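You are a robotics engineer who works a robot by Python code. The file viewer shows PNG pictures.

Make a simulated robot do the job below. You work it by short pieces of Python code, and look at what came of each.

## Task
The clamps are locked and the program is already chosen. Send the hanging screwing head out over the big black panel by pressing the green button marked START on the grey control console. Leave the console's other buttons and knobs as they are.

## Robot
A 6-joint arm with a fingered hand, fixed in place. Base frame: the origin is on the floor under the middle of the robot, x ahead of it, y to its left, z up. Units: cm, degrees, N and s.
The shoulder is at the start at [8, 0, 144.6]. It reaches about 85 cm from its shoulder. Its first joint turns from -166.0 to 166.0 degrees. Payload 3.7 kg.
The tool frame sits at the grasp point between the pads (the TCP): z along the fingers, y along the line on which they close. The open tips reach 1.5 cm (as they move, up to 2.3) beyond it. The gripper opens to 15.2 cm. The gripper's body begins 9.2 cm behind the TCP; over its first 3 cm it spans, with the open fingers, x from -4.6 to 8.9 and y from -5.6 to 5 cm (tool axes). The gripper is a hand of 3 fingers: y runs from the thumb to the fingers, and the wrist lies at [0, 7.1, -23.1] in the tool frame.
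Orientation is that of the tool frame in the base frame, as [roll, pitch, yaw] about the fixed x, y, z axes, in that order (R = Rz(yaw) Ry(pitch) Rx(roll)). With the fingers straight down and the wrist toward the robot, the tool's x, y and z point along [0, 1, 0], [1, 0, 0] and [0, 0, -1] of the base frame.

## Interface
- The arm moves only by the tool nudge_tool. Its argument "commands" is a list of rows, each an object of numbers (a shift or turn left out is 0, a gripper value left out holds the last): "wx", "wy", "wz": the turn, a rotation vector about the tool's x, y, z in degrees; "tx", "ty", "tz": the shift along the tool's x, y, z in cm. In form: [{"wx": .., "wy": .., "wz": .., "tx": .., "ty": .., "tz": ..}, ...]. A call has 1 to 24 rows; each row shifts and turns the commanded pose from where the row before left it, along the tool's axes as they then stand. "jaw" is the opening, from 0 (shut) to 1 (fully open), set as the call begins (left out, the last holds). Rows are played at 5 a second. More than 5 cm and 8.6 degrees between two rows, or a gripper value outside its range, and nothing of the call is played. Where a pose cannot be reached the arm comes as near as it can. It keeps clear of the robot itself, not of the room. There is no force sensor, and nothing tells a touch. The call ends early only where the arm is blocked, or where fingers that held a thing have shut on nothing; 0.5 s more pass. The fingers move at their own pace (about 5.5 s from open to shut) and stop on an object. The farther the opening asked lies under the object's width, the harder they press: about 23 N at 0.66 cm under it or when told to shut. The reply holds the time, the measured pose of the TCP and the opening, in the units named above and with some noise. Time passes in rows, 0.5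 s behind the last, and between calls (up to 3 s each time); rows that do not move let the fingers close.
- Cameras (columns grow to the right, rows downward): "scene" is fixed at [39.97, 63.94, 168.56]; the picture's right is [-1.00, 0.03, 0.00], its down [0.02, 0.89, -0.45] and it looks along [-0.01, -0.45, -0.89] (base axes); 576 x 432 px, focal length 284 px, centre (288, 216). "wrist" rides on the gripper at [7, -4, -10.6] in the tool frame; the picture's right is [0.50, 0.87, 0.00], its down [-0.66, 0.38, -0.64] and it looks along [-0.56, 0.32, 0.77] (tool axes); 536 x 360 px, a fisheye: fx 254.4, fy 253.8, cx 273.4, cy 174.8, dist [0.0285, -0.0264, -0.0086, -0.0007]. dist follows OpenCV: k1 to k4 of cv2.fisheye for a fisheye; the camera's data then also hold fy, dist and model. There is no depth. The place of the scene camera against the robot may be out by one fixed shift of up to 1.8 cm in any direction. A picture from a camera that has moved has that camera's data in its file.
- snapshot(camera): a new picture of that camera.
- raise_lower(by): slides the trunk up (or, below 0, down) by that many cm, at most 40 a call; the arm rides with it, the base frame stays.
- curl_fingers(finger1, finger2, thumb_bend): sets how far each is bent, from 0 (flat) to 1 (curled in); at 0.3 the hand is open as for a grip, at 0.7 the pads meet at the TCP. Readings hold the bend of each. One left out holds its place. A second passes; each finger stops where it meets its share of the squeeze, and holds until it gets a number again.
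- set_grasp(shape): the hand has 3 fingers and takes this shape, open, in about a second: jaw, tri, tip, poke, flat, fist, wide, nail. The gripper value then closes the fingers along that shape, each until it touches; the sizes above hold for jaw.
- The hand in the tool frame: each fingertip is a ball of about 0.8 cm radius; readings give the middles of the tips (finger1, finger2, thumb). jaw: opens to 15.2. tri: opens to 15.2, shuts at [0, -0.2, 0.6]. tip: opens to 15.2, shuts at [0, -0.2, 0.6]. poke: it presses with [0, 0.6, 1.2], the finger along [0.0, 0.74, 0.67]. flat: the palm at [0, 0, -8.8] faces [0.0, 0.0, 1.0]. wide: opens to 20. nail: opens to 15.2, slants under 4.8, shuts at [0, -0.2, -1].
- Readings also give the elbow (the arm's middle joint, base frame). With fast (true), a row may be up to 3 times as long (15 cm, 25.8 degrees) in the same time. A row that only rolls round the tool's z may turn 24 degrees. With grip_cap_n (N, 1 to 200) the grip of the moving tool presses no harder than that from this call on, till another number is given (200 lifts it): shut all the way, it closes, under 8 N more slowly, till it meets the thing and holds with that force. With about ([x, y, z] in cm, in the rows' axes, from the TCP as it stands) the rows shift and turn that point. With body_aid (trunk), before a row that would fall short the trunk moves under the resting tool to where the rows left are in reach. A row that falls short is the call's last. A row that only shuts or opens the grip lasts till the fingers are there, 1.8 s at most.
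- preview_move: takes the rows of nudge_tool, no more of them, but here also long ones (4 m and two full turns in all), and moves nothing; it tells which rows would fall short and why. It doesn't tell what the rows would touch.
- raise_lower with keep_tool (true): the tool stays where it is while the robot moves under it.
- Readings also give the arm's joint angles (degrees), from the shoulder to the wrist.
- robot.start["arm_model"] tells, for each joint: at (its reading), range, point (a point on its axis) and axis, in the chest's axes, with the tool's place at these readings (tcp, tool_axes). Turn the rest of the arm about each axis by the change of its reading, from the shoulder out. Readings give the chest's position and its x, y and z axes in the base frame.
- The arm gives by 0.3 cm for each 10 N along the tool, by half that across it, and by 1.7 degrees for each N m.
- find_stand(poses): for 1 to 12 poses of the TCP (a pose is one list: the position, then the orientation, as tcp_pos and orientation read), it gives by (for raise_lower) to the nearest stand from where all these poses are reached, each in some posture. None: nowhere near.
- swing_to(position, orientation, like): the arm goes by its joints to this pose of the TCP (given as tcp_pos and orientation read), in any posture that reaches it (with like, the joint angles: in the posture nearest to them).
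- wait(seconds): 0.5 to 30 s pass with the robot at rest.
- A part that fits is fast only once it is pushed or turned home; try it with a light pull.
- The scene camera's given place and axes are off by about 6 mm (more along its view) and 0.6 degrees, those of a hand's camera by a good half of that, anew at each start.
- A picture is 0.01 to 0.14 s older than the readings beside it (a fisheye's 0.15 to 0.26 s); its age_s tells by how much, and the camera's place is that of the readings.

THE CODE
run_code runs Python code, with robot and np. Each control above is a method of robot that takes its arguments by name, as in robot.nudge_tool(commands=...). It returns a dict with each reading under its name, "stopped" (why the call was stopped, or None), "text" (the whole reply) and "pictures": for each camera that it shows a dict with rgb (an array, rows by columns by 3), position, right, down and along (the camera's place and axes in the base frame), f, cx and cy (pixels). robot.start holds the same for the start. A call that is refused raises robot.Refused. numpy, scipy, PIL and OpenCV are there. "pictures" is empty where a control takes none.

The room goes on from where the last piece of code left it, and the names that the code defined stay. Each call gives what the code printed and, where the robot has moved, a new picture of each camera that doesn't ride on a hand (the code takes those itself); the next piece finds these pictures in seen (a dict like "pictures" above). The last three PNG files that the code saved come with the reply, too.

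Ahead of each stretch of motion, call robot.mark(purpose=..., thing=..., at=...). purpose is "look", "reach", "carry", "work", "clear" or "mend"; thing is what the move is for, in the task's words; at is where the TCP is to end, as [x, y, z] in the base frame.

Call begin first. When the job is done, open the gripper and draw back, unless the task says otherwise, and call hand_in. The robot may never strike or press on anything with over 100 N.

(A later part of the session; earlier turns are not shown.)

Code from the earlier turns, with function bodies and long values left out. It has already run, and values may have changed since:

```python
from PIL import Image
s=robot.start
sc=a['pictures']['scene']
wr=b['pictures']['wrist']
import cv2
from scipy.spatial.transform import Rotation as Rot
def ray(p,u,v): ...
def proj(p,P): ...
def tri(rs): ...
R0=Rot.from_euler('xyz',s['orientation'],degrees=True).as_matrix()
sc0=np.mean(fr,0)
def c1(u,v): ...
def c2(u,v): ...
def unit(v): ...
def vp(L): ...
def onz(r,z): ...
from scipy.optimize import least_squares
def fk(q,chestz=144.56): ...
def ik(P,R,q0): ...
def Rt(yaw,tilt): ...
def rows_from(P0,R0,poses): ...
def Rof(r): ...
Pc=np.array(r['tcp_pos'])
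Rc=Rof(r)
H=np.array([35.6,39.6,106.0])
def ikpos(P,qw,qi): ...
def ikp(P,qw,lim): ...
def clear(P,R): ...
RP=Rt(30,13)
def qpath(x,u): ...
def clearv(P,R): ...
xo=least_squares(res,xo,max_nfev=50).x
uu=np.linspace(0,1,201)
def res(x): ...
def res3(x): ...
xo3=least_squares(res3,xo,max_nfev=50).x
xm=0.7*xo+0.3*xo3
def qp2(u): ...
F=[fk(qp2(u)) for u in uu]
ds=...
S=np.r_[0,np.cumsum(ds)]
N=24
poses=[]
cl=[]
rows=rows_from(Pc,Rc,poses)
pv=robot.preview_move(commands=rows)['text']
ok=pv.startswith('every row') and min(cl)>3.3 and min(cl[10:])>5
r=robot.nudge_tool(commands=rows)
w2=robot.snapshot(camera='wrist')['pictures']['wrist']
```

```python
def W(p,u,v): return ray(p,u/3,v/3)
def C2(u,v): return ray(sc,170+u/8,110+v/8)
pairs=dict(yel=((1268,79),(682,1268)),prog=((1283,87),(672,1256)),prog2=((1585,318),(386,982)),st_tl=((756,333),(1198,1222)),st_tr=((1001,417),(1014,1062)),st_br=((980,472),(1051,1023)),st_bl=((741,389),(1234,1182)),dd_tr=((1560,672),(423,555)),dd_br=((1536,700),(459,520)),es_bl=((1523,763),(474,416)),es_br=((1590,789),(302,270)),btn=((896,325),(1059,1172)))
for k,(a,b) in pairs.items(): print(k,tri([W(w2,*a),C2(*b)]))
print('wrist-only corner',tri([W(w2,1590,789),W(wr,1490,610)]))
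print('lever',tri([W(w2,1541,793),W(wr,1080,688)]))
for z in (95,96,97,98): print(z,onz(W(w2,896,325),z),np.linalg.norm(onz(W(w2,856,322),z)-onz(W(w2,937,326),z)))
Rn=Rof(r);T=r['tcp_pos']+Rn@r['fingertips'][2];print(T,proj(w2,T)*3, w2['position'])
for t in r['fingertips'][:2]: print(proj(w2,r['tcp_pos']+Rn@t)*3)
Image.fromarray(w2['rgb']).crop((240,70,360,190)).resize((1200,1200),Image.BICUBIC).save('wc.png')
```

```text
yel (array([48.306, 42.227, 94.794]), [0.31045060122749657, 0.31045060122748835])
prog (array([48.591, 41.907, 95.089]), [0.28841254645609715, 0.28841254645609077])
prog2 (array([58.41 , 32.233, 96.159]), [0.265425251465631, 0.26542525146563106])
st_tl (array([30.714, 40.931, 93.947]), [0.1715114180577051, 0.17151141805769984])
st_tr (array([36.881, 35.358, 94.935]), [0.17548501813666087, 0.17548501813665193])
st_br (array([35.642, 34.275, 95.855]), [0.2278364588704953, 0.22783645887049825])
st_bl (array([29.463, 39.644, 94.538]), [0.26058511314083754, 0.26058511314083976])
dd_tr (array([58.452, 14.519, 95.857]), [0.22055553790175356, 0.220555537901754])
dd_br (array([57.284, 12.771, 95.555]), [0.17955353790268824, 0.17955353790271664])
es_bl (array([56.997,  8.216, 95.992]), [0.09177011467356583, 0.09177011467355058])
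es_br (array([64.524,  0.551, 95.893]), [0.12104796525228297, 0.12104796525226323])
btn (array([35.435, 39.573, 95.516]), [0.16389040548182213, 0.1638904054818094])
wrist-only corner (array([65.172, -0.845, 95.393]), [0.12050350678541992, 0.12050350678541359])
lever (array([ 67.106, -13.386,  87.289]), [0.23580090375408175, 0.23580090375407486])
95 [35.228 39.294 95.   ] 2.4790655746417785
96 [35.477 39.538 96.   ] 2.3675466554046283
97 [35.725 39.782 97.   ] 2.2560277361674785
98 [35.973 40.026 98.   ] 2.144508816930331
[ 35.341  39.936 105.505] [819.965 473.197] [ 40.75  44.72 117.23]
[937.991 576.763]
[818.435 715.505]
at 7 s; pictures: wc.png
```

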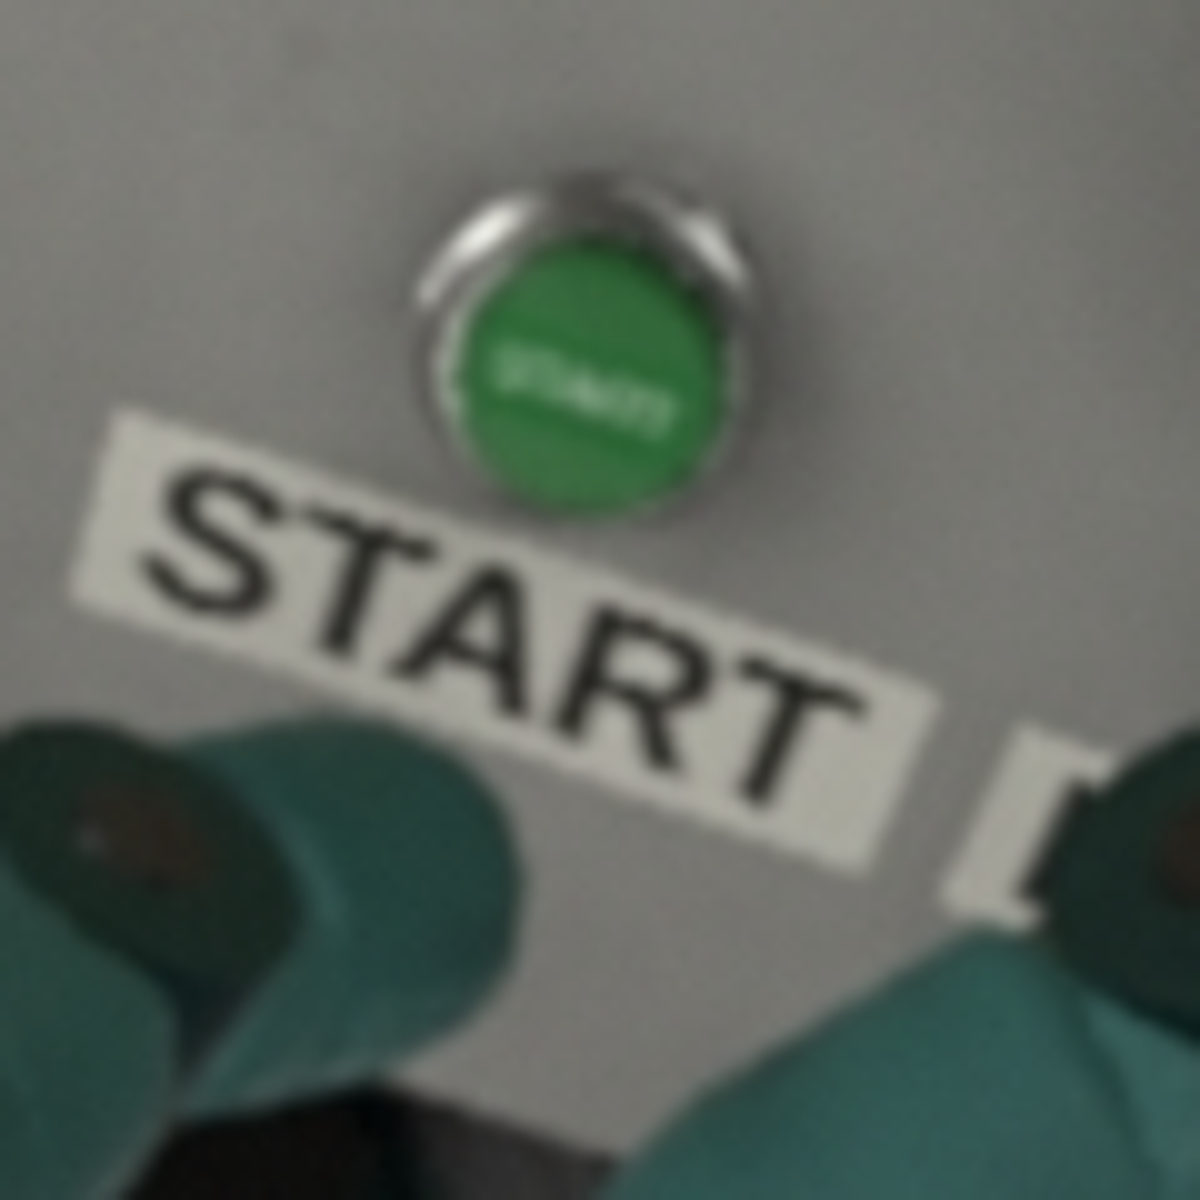

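```python
ks=['yel','prog','prog2','st_tl','st_tr','st_br','st_bl','dd_tr','dd_br','es_bl']
def f(x):
    z,dx,dy,a=x;out=[]
    for k in ks:
        P=onz(C2(*pairs[k][1]),z);P=Rot.from_rotvec([0,0,a]).apply(P-[40,40,0])+[40+dx,40+dy,0]
        out+=list(proj(w2,P)-np.array(pairs[k][0])/3)
    return out
rr=least_squares(f,[95.3,0,0,0]);print(rr.x,np.round(rr.fun,1))
zs=95.3;E1=np.array([.712,-.702,0])
c=np.mean([onz(W(w2,*p),zs) for p in[(1560,672),(1536,700),(1452,662),(1477,627)]],0)
for z in (96,96.5,97,97.5): print(z,(onz(W(w2,1561,633),z)-c)@E1)
cs=np.mean([onz(C2(*p),zs) for p in[(423,555),(459,520),(605,643),(569,678)]],0)
for z in (96,96.5,97,97.5): print(z,(onz(C2(447,633),z)-cs)@E1)
Image.fromarray(w2['rgb']).crop((466,160,536,250)).resize((980,1260),Image.BICUBIC).save('wc.png')
print(robot.snapshot(camera='wrist')['text'])
```

```text
[95.418  0.211 -0.534 -0.006] [-0.3 -0.4 -0.2  0.5 -1.2  0.  -0.9 -0.   1.   1.5  0.7 -0.  -0.1 -1.4
  0.5 -0.4  0.9  0.6 -0.7  0.2]
96 0.7219107648021461
96.5 -0.016581245612381446
97 -0.7550732560269039
97.5 -1.493565266441434
96 0.22724254155299622
96.5 -0.07913979449453003
97 -0.3855221305420512
97.5 -0.6919044665895725
taken
at 7 s; pictures: wc.png
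```

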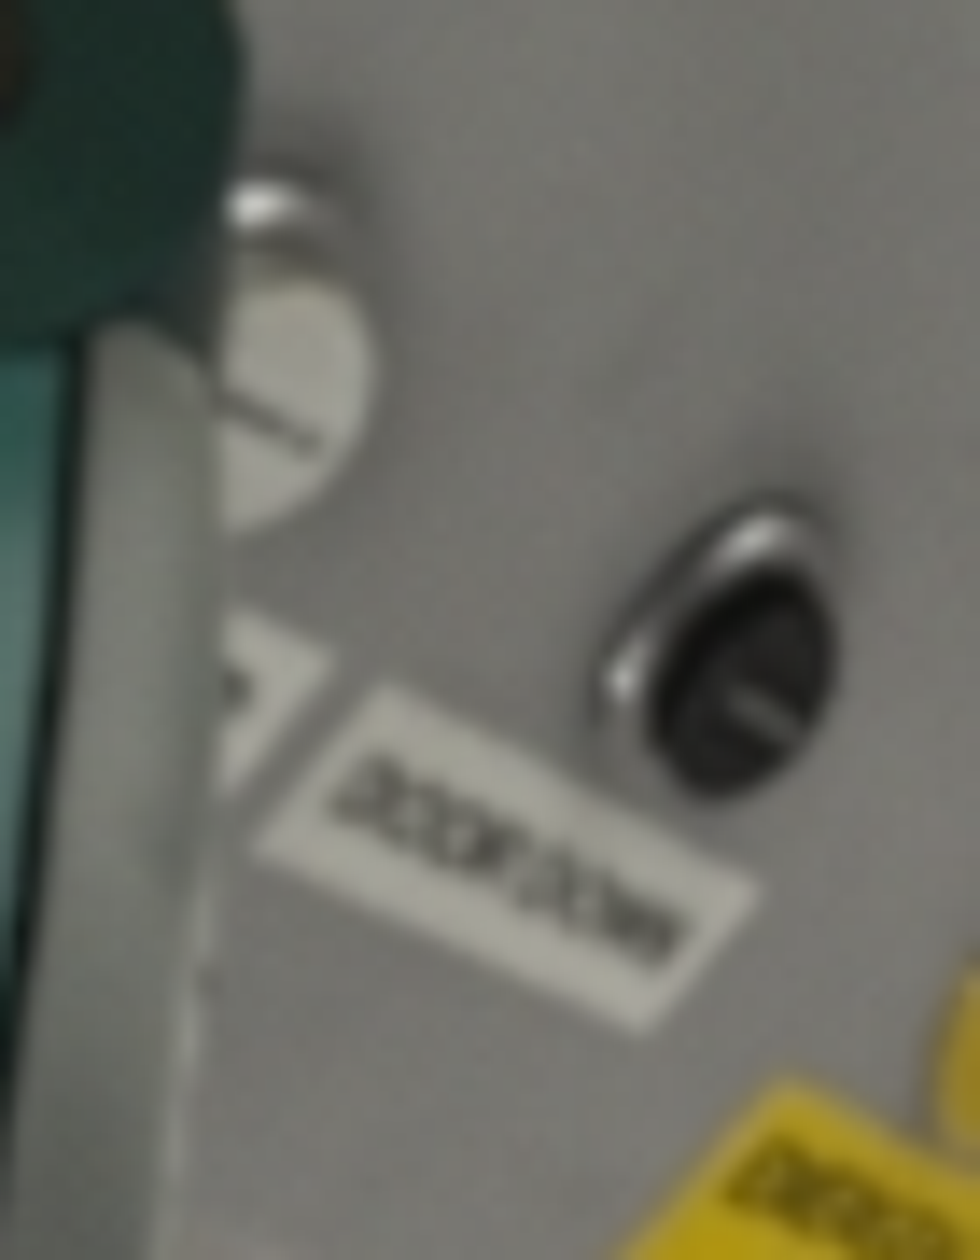

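```python
camoff=R0.T@(wr['position']-np.array(s['tcp_pos']))
w2b=robot.snapshot(camera='wrist')['pictures']['wrist']
Pn=w2b['position']-Rn@camoff;print(camoff,Pn,w2['position']-Rn@camoff)
def green(p):
    a=p['rgb'].astype(float);m=((a[...,1]>1.45*a[...,0])&(a[...,1]>1.45*a[...,2])&(a[...,1]>50)).astype(np.uint8)
    cs,_=cv2.findContours(cv2.morphologyEx(m,cv2.MORPH_CLOSE,np.ones((5,5))),cv2.RETR_EXTERNAL,cv2.CHAIN_APPROX_NONE)
    return cv2.fitEllipse(max(cs,key=cv2.contourArea))
print(green(w2),green(w2b))
g=green(w2b)[0];Bt=onz(ray(w2b,g[0]+.25,g[1]+.9),96.55);print(Bt)
tip=np.array(r['fingertips'][2])
goal=np.r_[Bt[:2],99.4]-Rn@tip
print(goal)
assert np.linalg.norm(goal[:2]-Pn[:2])<0.8
fr_=[.12,.34,.6,.82,.95,1]
rows=rows_from(Pn,Rn,[(Pn+(goal-Pn)*u,Rn) for u in fr_])
robot.mark(purpose='reach',thing='green START button',at=goal.tolist())
r=robot.nudge_tool(commands=rows);print(r['text'])
w3=robot.snapshot(camera='wrist')['pictures']['wrist']
Image.fromarray(w3['rgb']).resize((1608,1080),Image.LANCZOS).save('wr.png')
```

```text
[  6.96  -3.95 -10.6 ] [ 35.463  39.934 106.025] [ 35.463  39.934 106.025]
((298.9231872558594, 107.14395141601562), (24.700037002563477, 25.745878219604492), 3.2487223148345947) ((298.91357421875, 107.20816802978516), (24.831972122192383, 25.84099006652832), 178.74537658691406)
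[35.661 39.673 96.55 ]
[35.66  39.577 99.935]
t: 8.6
tcp_pos: [35.84, 39.23, 99.81]
orientation: [-166.8, 0.2, 30.2]
finger_gap: 0.0
shape: poke
bend: [0.78, 0.78, 0.89]
fingertips: [[1.72, 0.94, -3.19], [-1.69, 1.03, -3.32], [0.05, 0.04, 0.54]]
joint angles: [-40.3, 27.0, 0.0, 81.5, 52.2, -93.3, 110.8]
elbow: [22.42, 11.98, 115.58]
joints allow a turn about the tool's z of: [60.0, -40.0]
trunk travel left (down, up): [-80.6, 3.4]
chest position: [0.03, 0.07, 144.64]
chest axes: [[1.0, 0.0, 0.0], [0.0, 1.0, -0.0002], [0.0, 0.0002, 1.0]]
at 9 s; pictures: scene, wr.png
```

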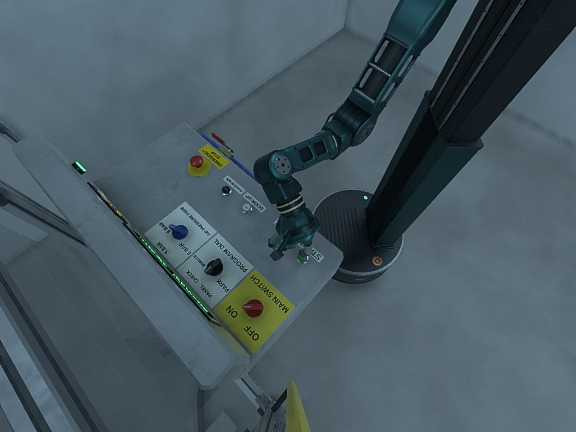

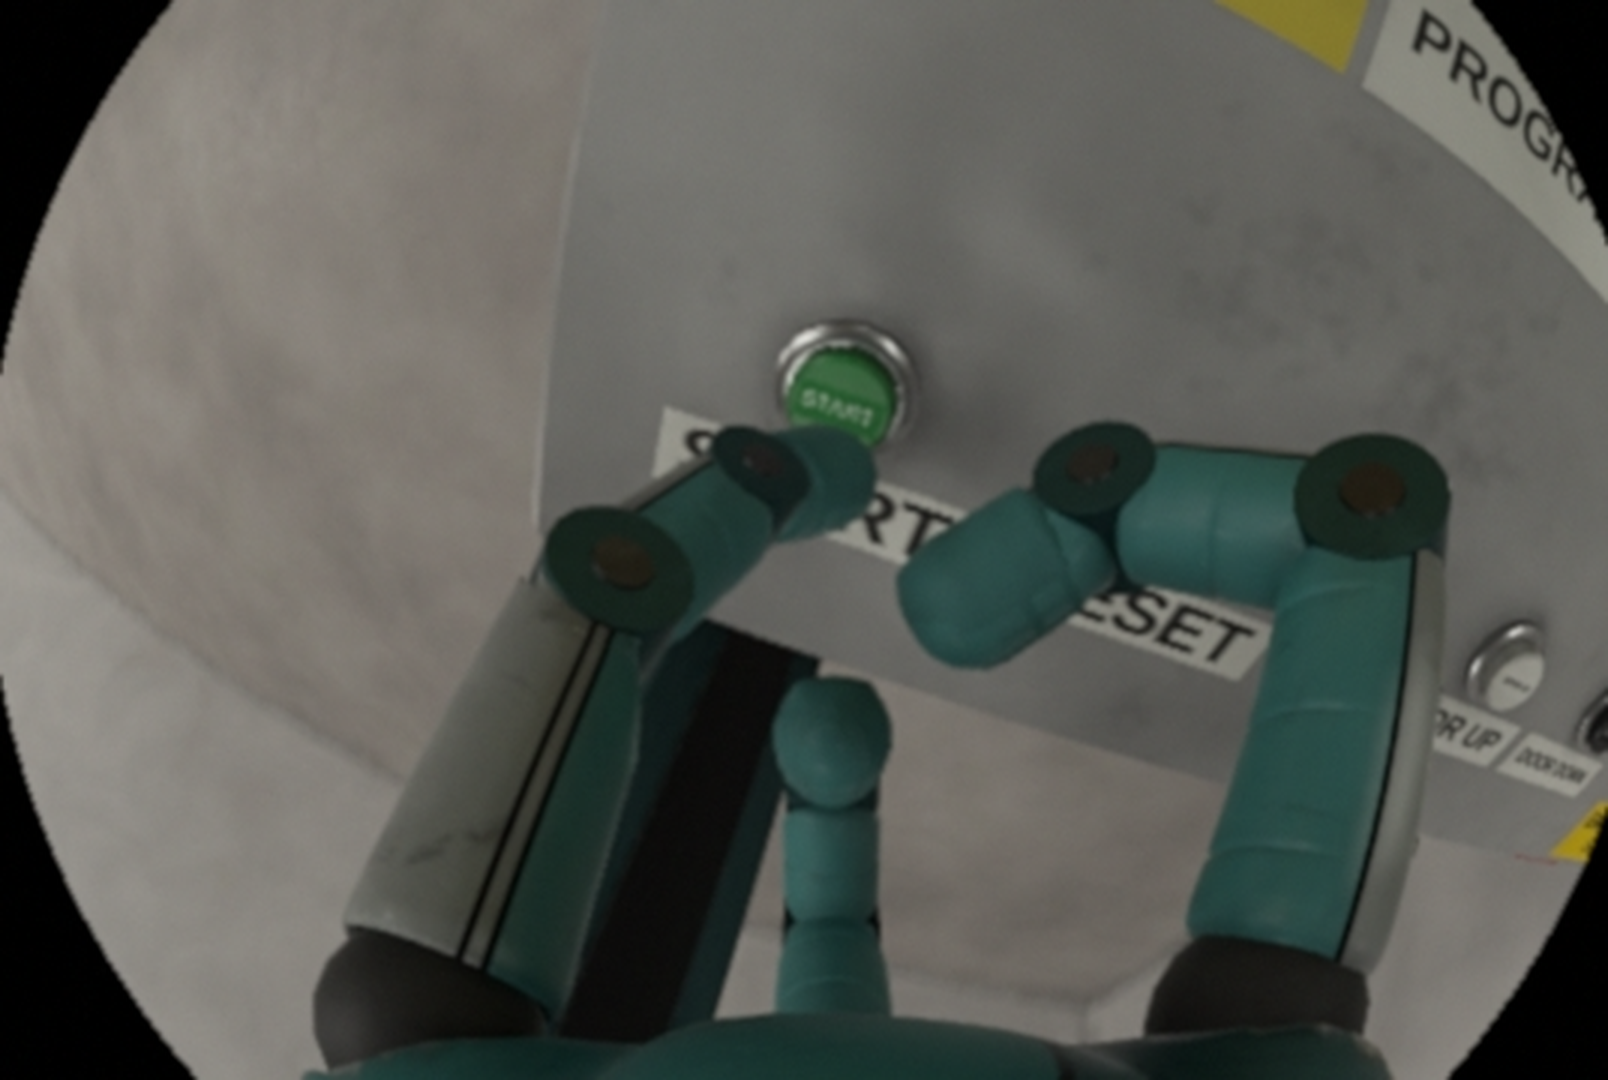

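```python
Rn=Rof(r);print(w3['position'],w3['position']-Rn@camoff,r['tcp_pos'])
print('btn',tri([W(w2,896,327),W(w3,838,408)]))
for k,b in dict(yel=(1344,73),prog=(1363,87),st_tl=(665,406),dd_br=(1578,797),es_bl=(1552,856)).items(): print(k,tri([W(w2,*pairs[k][0]),W(w3,*b)]))
for z in (96,96.5,97): print(onz(W(w3,838,408),z),onz(W(w3,836.5,406.5),z),np.linalg.norm(onz(W(w3,785,400),z)-onz(W(w3,894,411),z)))
T=r['tcp_pos']+Rn@r['fingertips'][2];print(T,proj(w3,T)*3)
Image.fromarray(w3['rgb']).crop((220,90,340,210)).resize((1200,1200),Image.BICUBIC).save('wc.png')
pre=np.mean([robot.snapshot(camera='scene')['pictures']['scene']['rgb'].astype(float) for i in range(4)],0)
```

```text
[ 41.12  44.01 111.14] [35.788 39.258 99.942] [35.84, 39.23, 99.81]
btn (array([35.974, 39.829, 97.86 ]), [0.12693026120816714, 0.12693026120816683])
yel (array([47.986, 42.008, 96.239]), [0.14514181561403186, 0.1451418156140296])
prog (array([48.286, 41.672, 96.319]), [0.1661752279076515, 0.16617522790764755])
st_tl (array([31.492, 40.976, 95.895]), [0.12799796527567647, 0.12799796527568744])
dd_br (array([55.798, 15.247, 97.331]), [0.020545338619886715, 0.02054533861989454])
es_bl (array([56.055,  9.875, 97.013]), [0.0996807740271982, 0.09968077402720422])
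[35.319 39.114 96.   ] [35.306 39.16  96.   ] 2.4464029595697143
[35.511 39.276 96.5  ] [35.498 39.32  96.5  ] 2.365610259451819
[35.703 39.438 97.   ] [35.69 39.48 97.  ] 2.284817559333933
[35.839 39.327 99.275] [824.787 461.938]
at 9 s; pictures: wc.png
```

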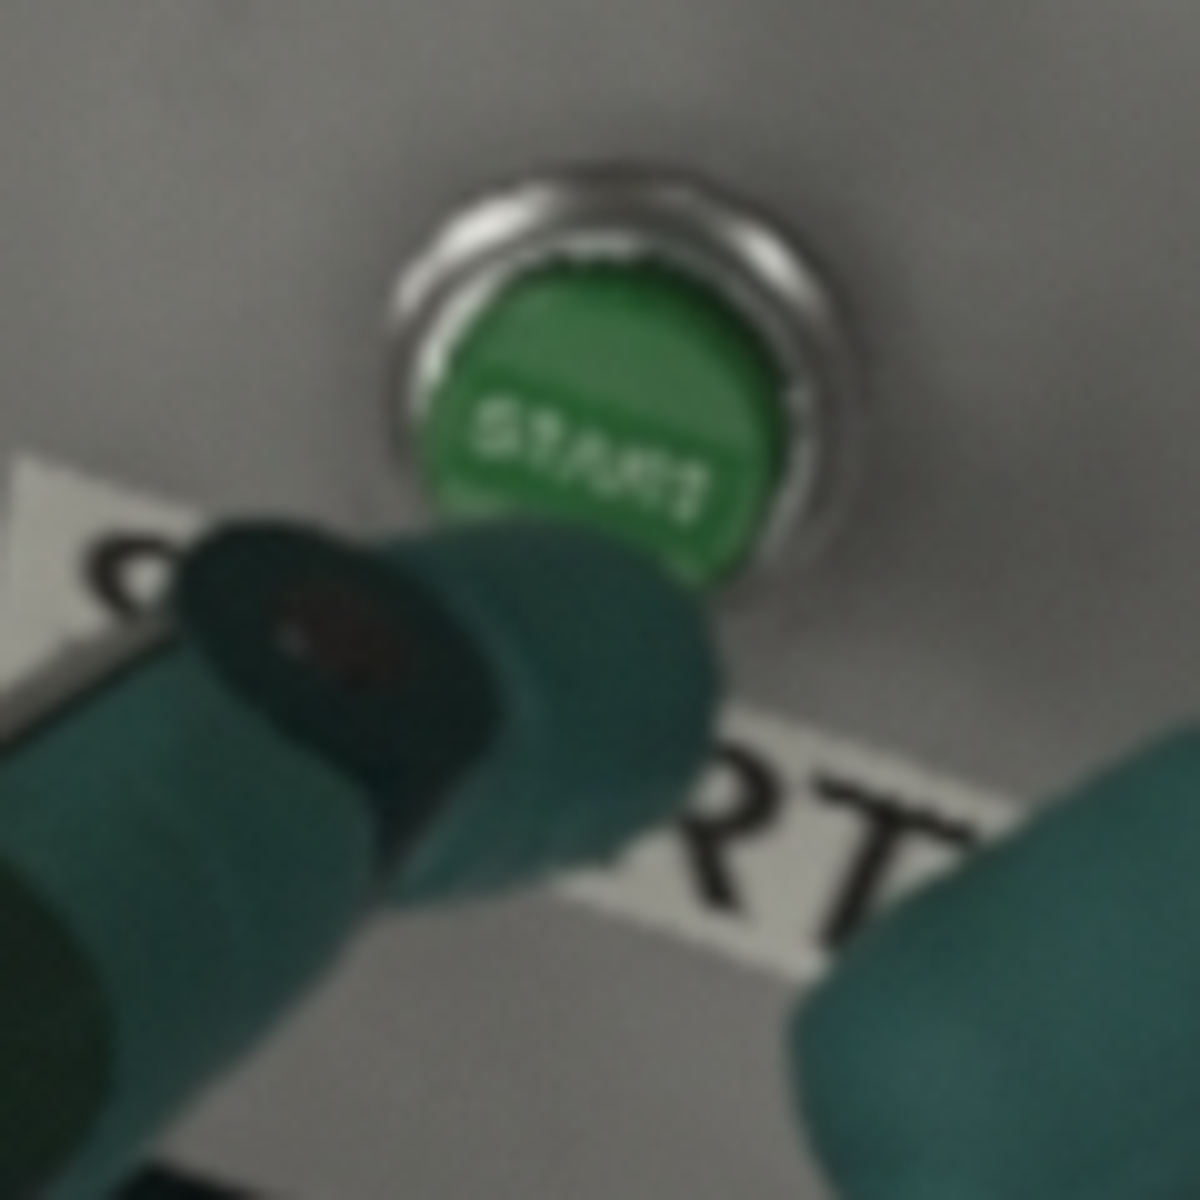

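```python
Pn=np.array(r['tcp_pos'])
ds_=[(-.05,.08,-.5),(-.1,.15,-1.1),(-.1,.15,-1.6),(-.1,.15,-2.0),(-.1,.15,-2.3),(-.1,.15,-2.55),(-.1,.15,-2.75)]
rows=rows_from(Pn,Rn,[(Pn+d,Rn) for d in np.array(ds_)])
robot.mark(purpose='work',thing='green START button',at=(Pn+ds_[-1]).tolist())
r=robot.nudge_tool(commands=rows);print(r['text'])
w4=robot.snapshot(camera='wrist')['pictures']['wrist']
Image.fromarray(w4['rgb']).resize((1608,1080),Image.LANCZOS).save('wr.png')
Image.fromarray(w4['rgb']).crop((220,90,340,210)).resize((1200,1200),Image.BICUBIC).save('wc.png')
s4=robot.snapshot(camera='scene')['pictures']['scene']
Image.fromarray(s4['rgb']).resize((1728,1296),Image.LANCZOS).save('sc.png')
```

```text
t: 10.3
tcp_pos: [35.68, 39.31, 97.5]
orientation: [-166.6, 0.2, 30.2]
finger_gap: 0.0
shape: poke
bend: [0.78, 0.78, 0.89]
fingertips: [[1.72, 0.94, -3.19], [-1.69, 1.03, -3.32], [0.05, 0.04, 0.54]]
joint angles: [-40.5, 26.3, 0.0, 77.0, 52.1, -89.9, 106.9]
elbow: [21.89, 12.03, 115.53]
joints allow a turn about the tool's z of: [60.0, -50.0]
trunk travel left (down, up): [-80.6, 3.4]
chest position: [-0.08, 0.01, 144.56]
chest axes: [[1.0, 0.0, 0.0003], [0.0, 1.0, 0.0002], [-0.0003, -0.0002, 1.0]]
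at 11 s; pictures: scene, wr.png, wc.png, sc.png
```

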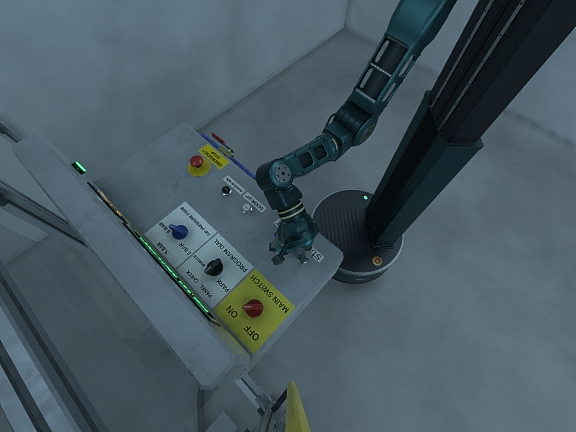

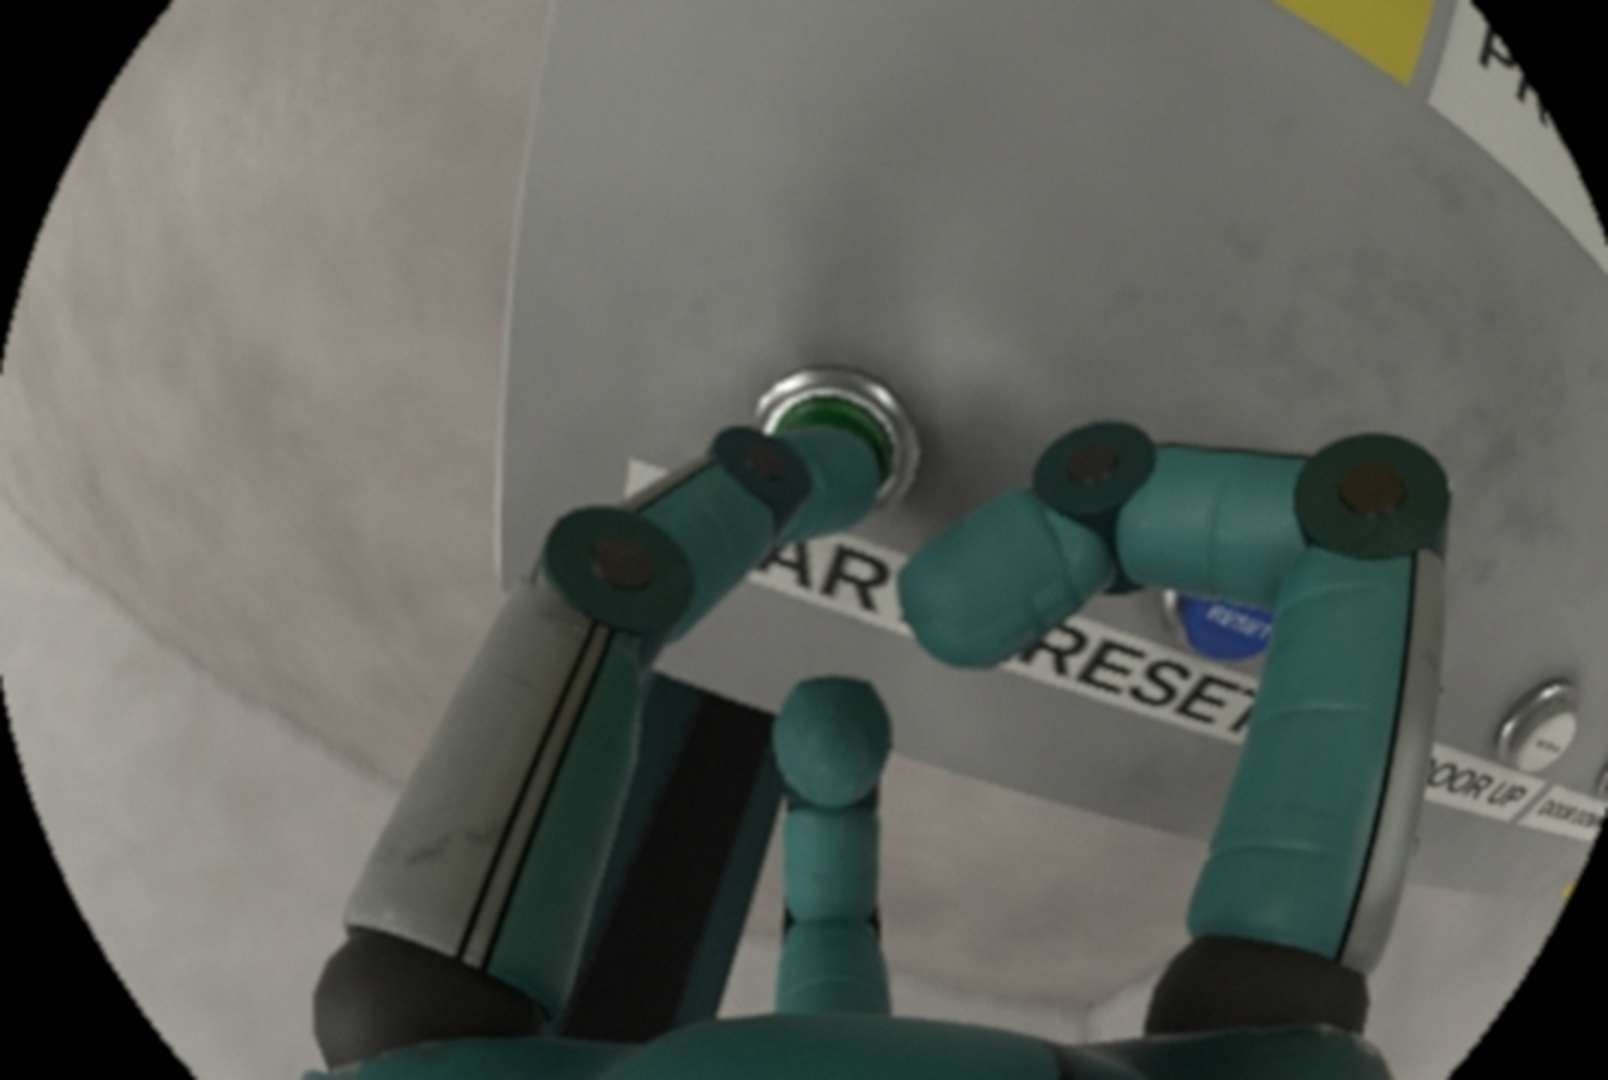

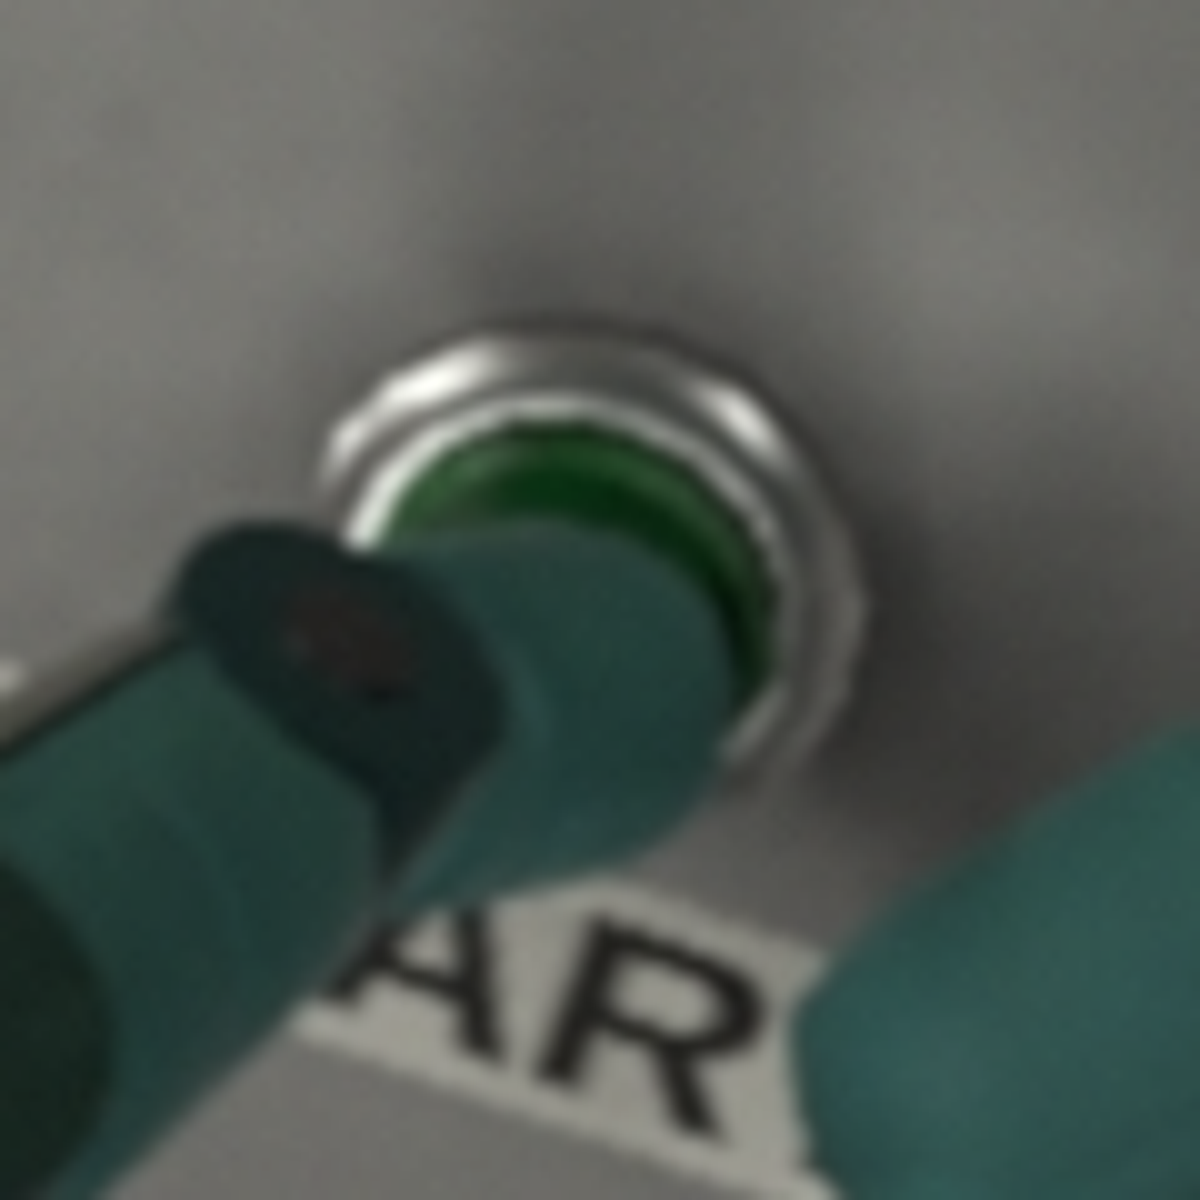

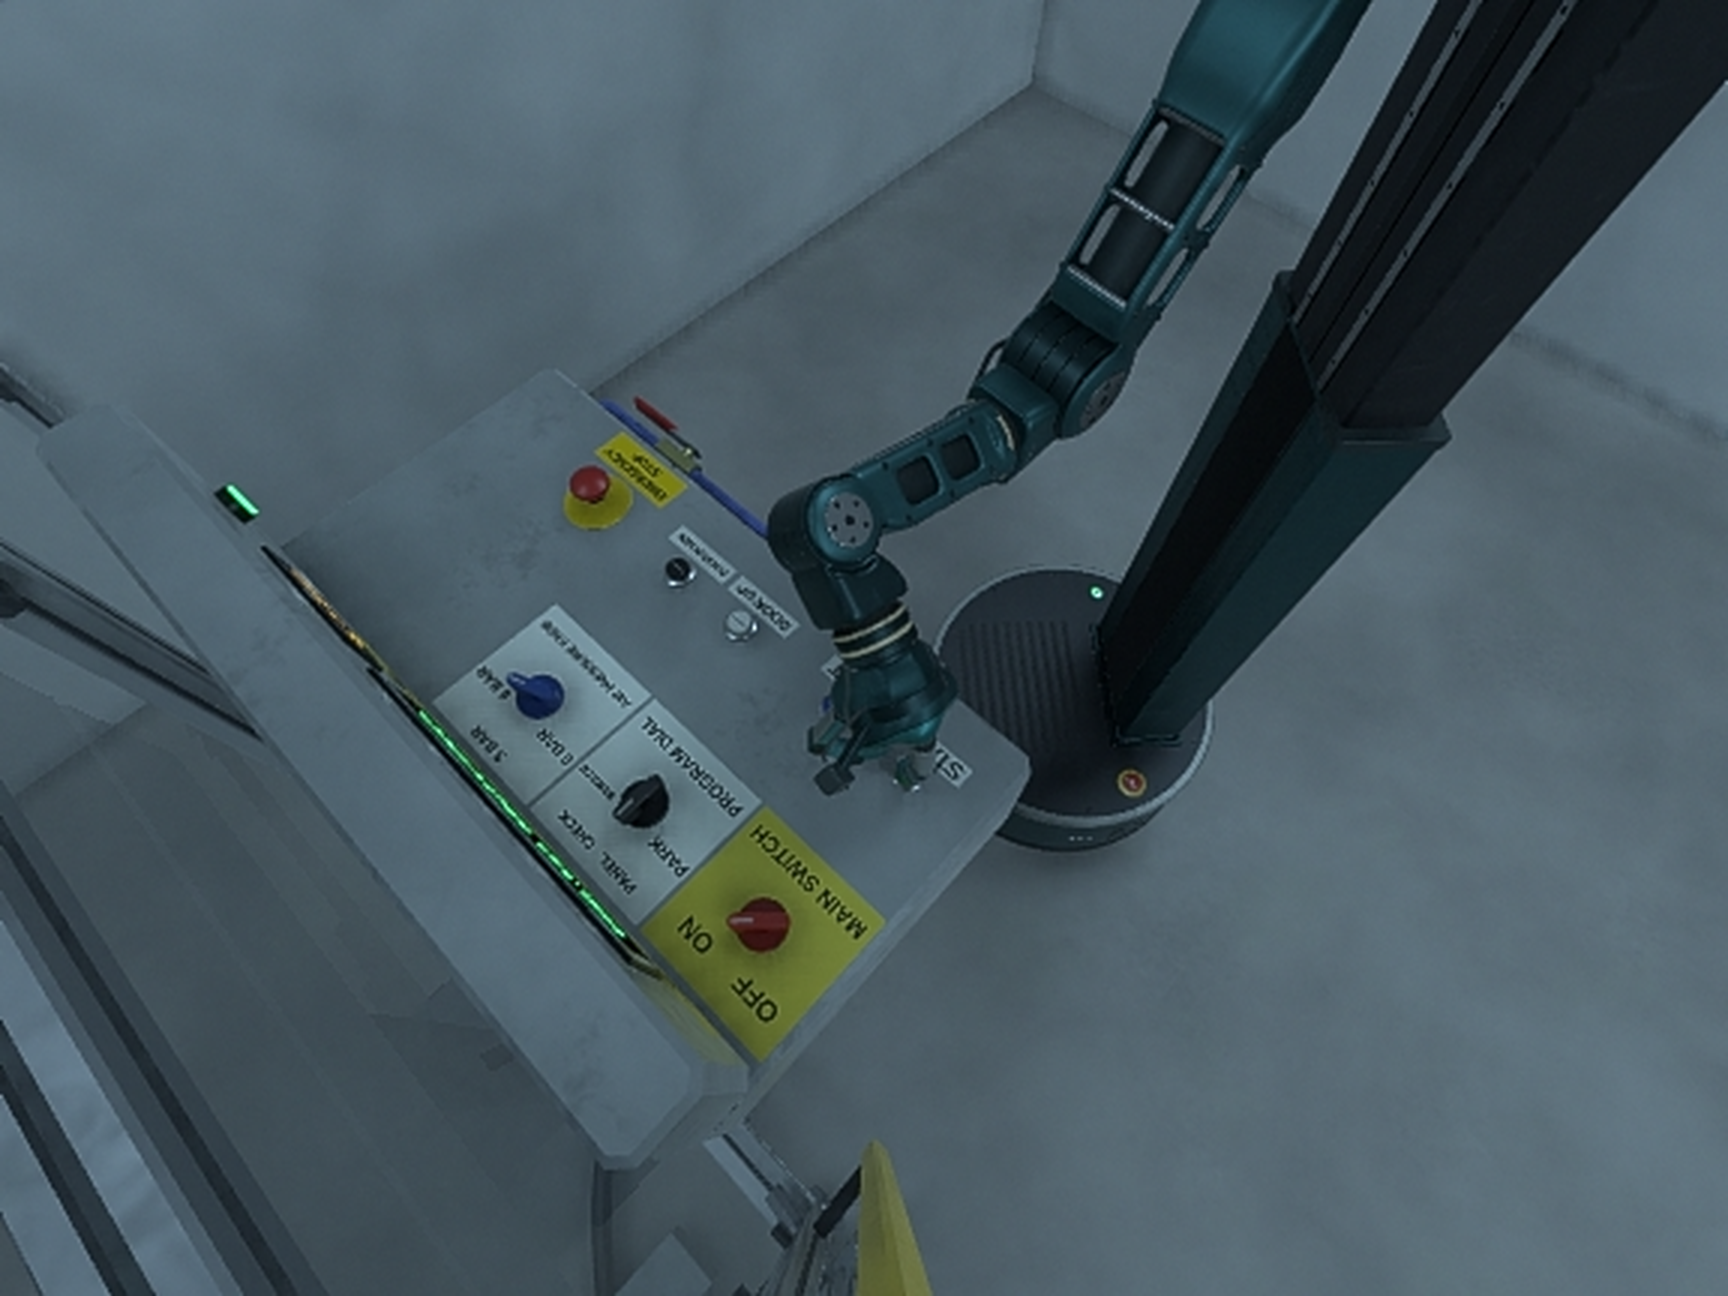

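```python
Pn=np.array(r['tcp_pos']);Rn=Rof(r)
ds_=np.array([(0,0,.8),(0,0,2.4),(-.1,-.1,4.8),(-.5,-.5,7.6),(-1.1,-1.1,10.2),(-1.7,-1.7,12.1),(-2,-2,13)])
rows=rows_from(Pn,Rn,[(Pn+d,Rn) for d in ds_])
pv=robot.preview_move(commands=rows)['text'];print(pv);assert pv.startswith('every')
robot.mark(purpose='clear',thing='green START button',at=(Pn+ds_[-1]-[0,0,.4]).tolist())
r=robot.nudge_tool(commands=rows);print(r['text'])
w5=robot.snapshot(camera='wrist')['pictures']['wrist']
Image.fromarray(w5['rgb']).resize((1072,720),Image.LANCZOS).save('wr.png')
def avg(n=4): return np.mean([robot.snapshot(camera='scene')['pictures']['scene']['rgb'].astype(float) for i in range(n)],0)
post=avg()
def strip(a):
    p0=np.array([218,322.]);p1=np.array([84,178.]);n=unit([p1[1]-p0[1],p0[0]-p1[0]])
    src=np.float32([p0+7*n,p1+7*n,p0-7*n]);M=cv2.getAffineTransform(src,np.float32([[0,0],[1400,0],[0,220]]))
    return cv2.warpAffine(np.clip(a,0,255).astype(np.uint8),M,(1400,220),flags=cv2.INTER_CUBIC)
Image.fromarray(np.vstack([strip(x) for x in (sc0,pre,s4['rgb'],post)])).save('disp.png')
Image.fromarray(np.clip(np.abs(post-pre)*6,0,255).astype(np.uint8)).resize((1152,864)).save('diff.png')
```

```text
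every row is in reach
fingertips at the last pose, as now bent (base frame): [[35.9, 36.8, 113.1], [33.0, 35.1, 113.1], [33.5, 37.6, 109.6]]
t: 16.3
tcp_pos: [33.7, 37.53, 110.21]
orientation: [-166.8, 0.1, 30.2]
finger_gap: 0.0
shape: poke
bend: [0.78, 0.78, 0.9]
fingertips: [[1.72, 0.94, -3.19], [-1.69, 1.03, -3.32], [0.05, 0.04, 0.54]]
joint angles: [-40.2, 29.0, 0.0, 102.1, 55.4, -106.8, 129.2]
elbow: [23.2, 12.66, 116.31]
joints allow a turn about the tool's z of: [50.0, -10.0]
trunk travel left (down, up): [-80.6, 3.4]
chest position: [-0.04, 0.05, 144.55]
chest axes: [[1.0, 0.0, 0.0], [0.0, 1.0, -0.0001], [0.0, 0.0001, 1.0]]
at 17 s; pictures: scene, wr.png, disp.png, diff.png
```

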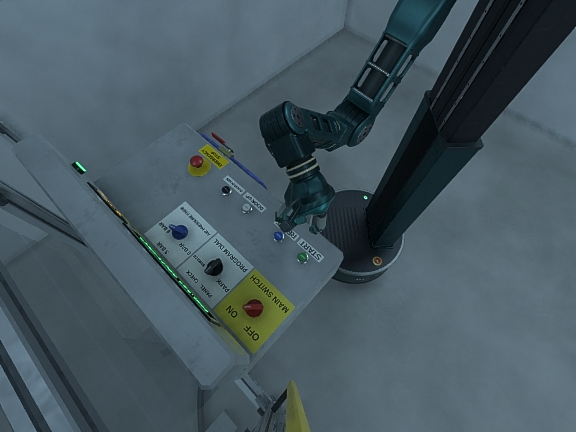

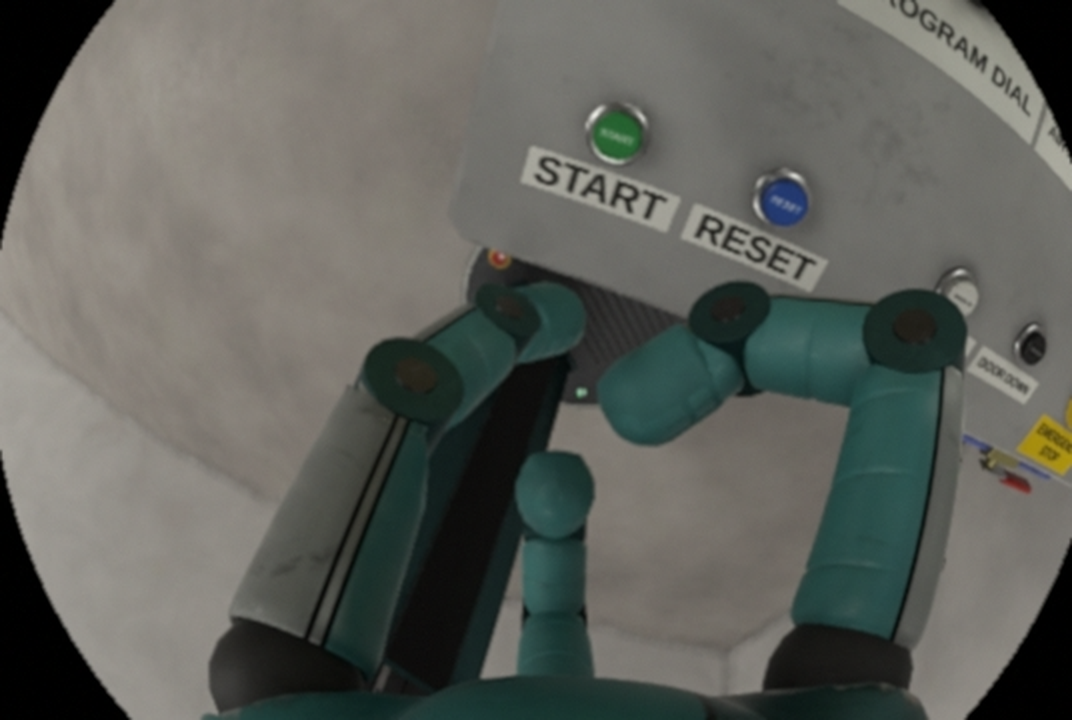

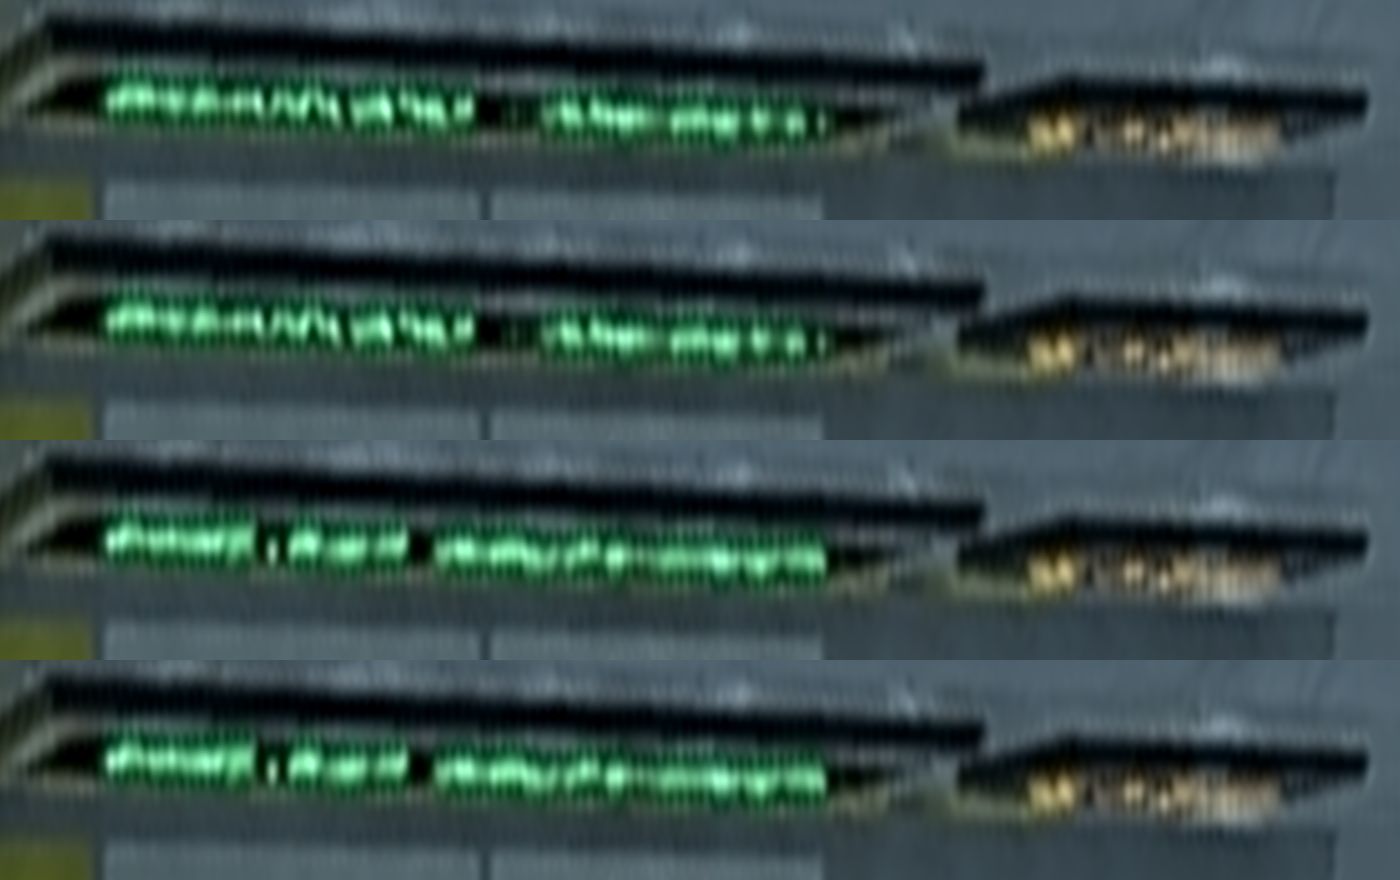

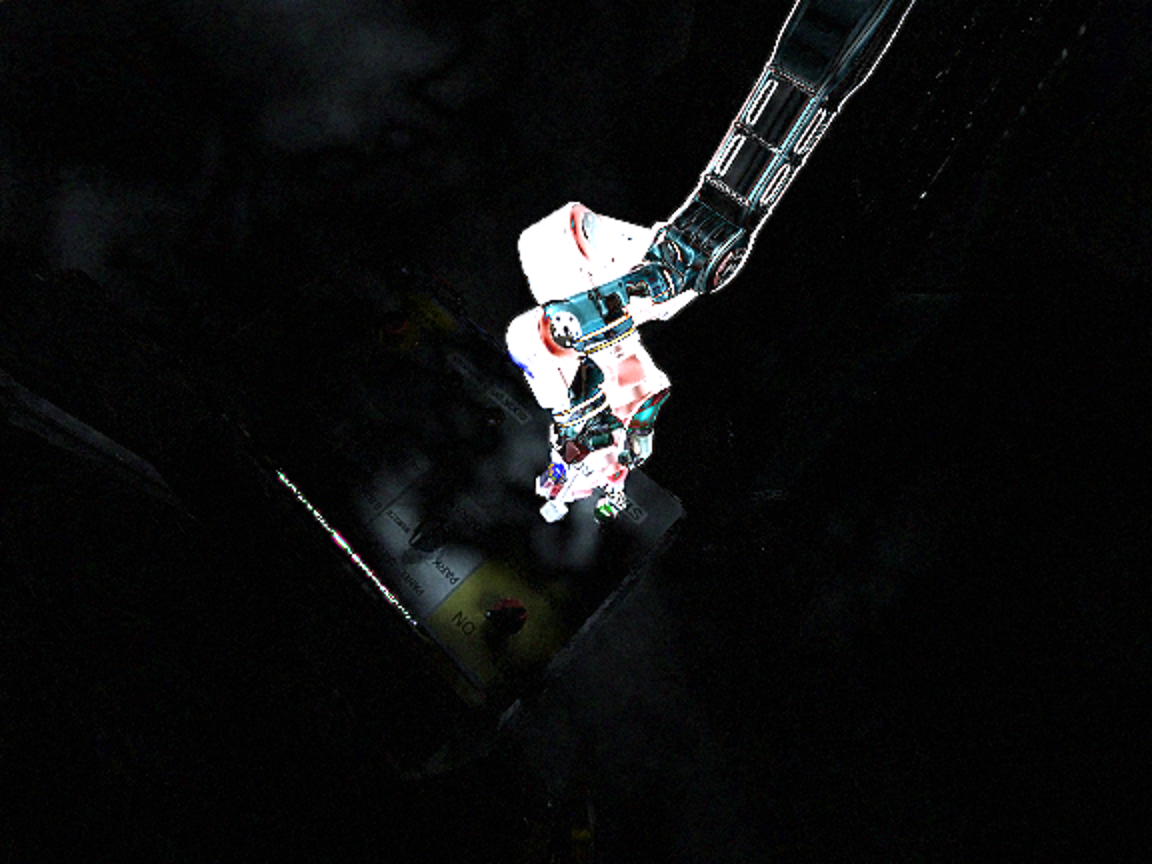

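```python
robot.mark(purpose='clear',thing='green START button',at=r['tcp_pos'])
r=robot.set_grasp(shape='jaw');print(r['t'],r['tcp_pos'],r['finger_gap'])
fr=[pre,post,avg()]
for k in range(2):
    robot.wait(seconds=3);fr.append(avg())
Image.fromarray(np.vstack([strip(x) for x in fr])).save('disp.png')
Image.fromarray(np.clip(np.abs(fr[-1]-sc0)*6,0,255).astype(np.uint8)).resize((1152,864)).save('diff.png')
```

```text
18.1 [33.7, 37.55, 110.16] 14.07
at 25 s; pictures: scene, disp.png, diff.png
```

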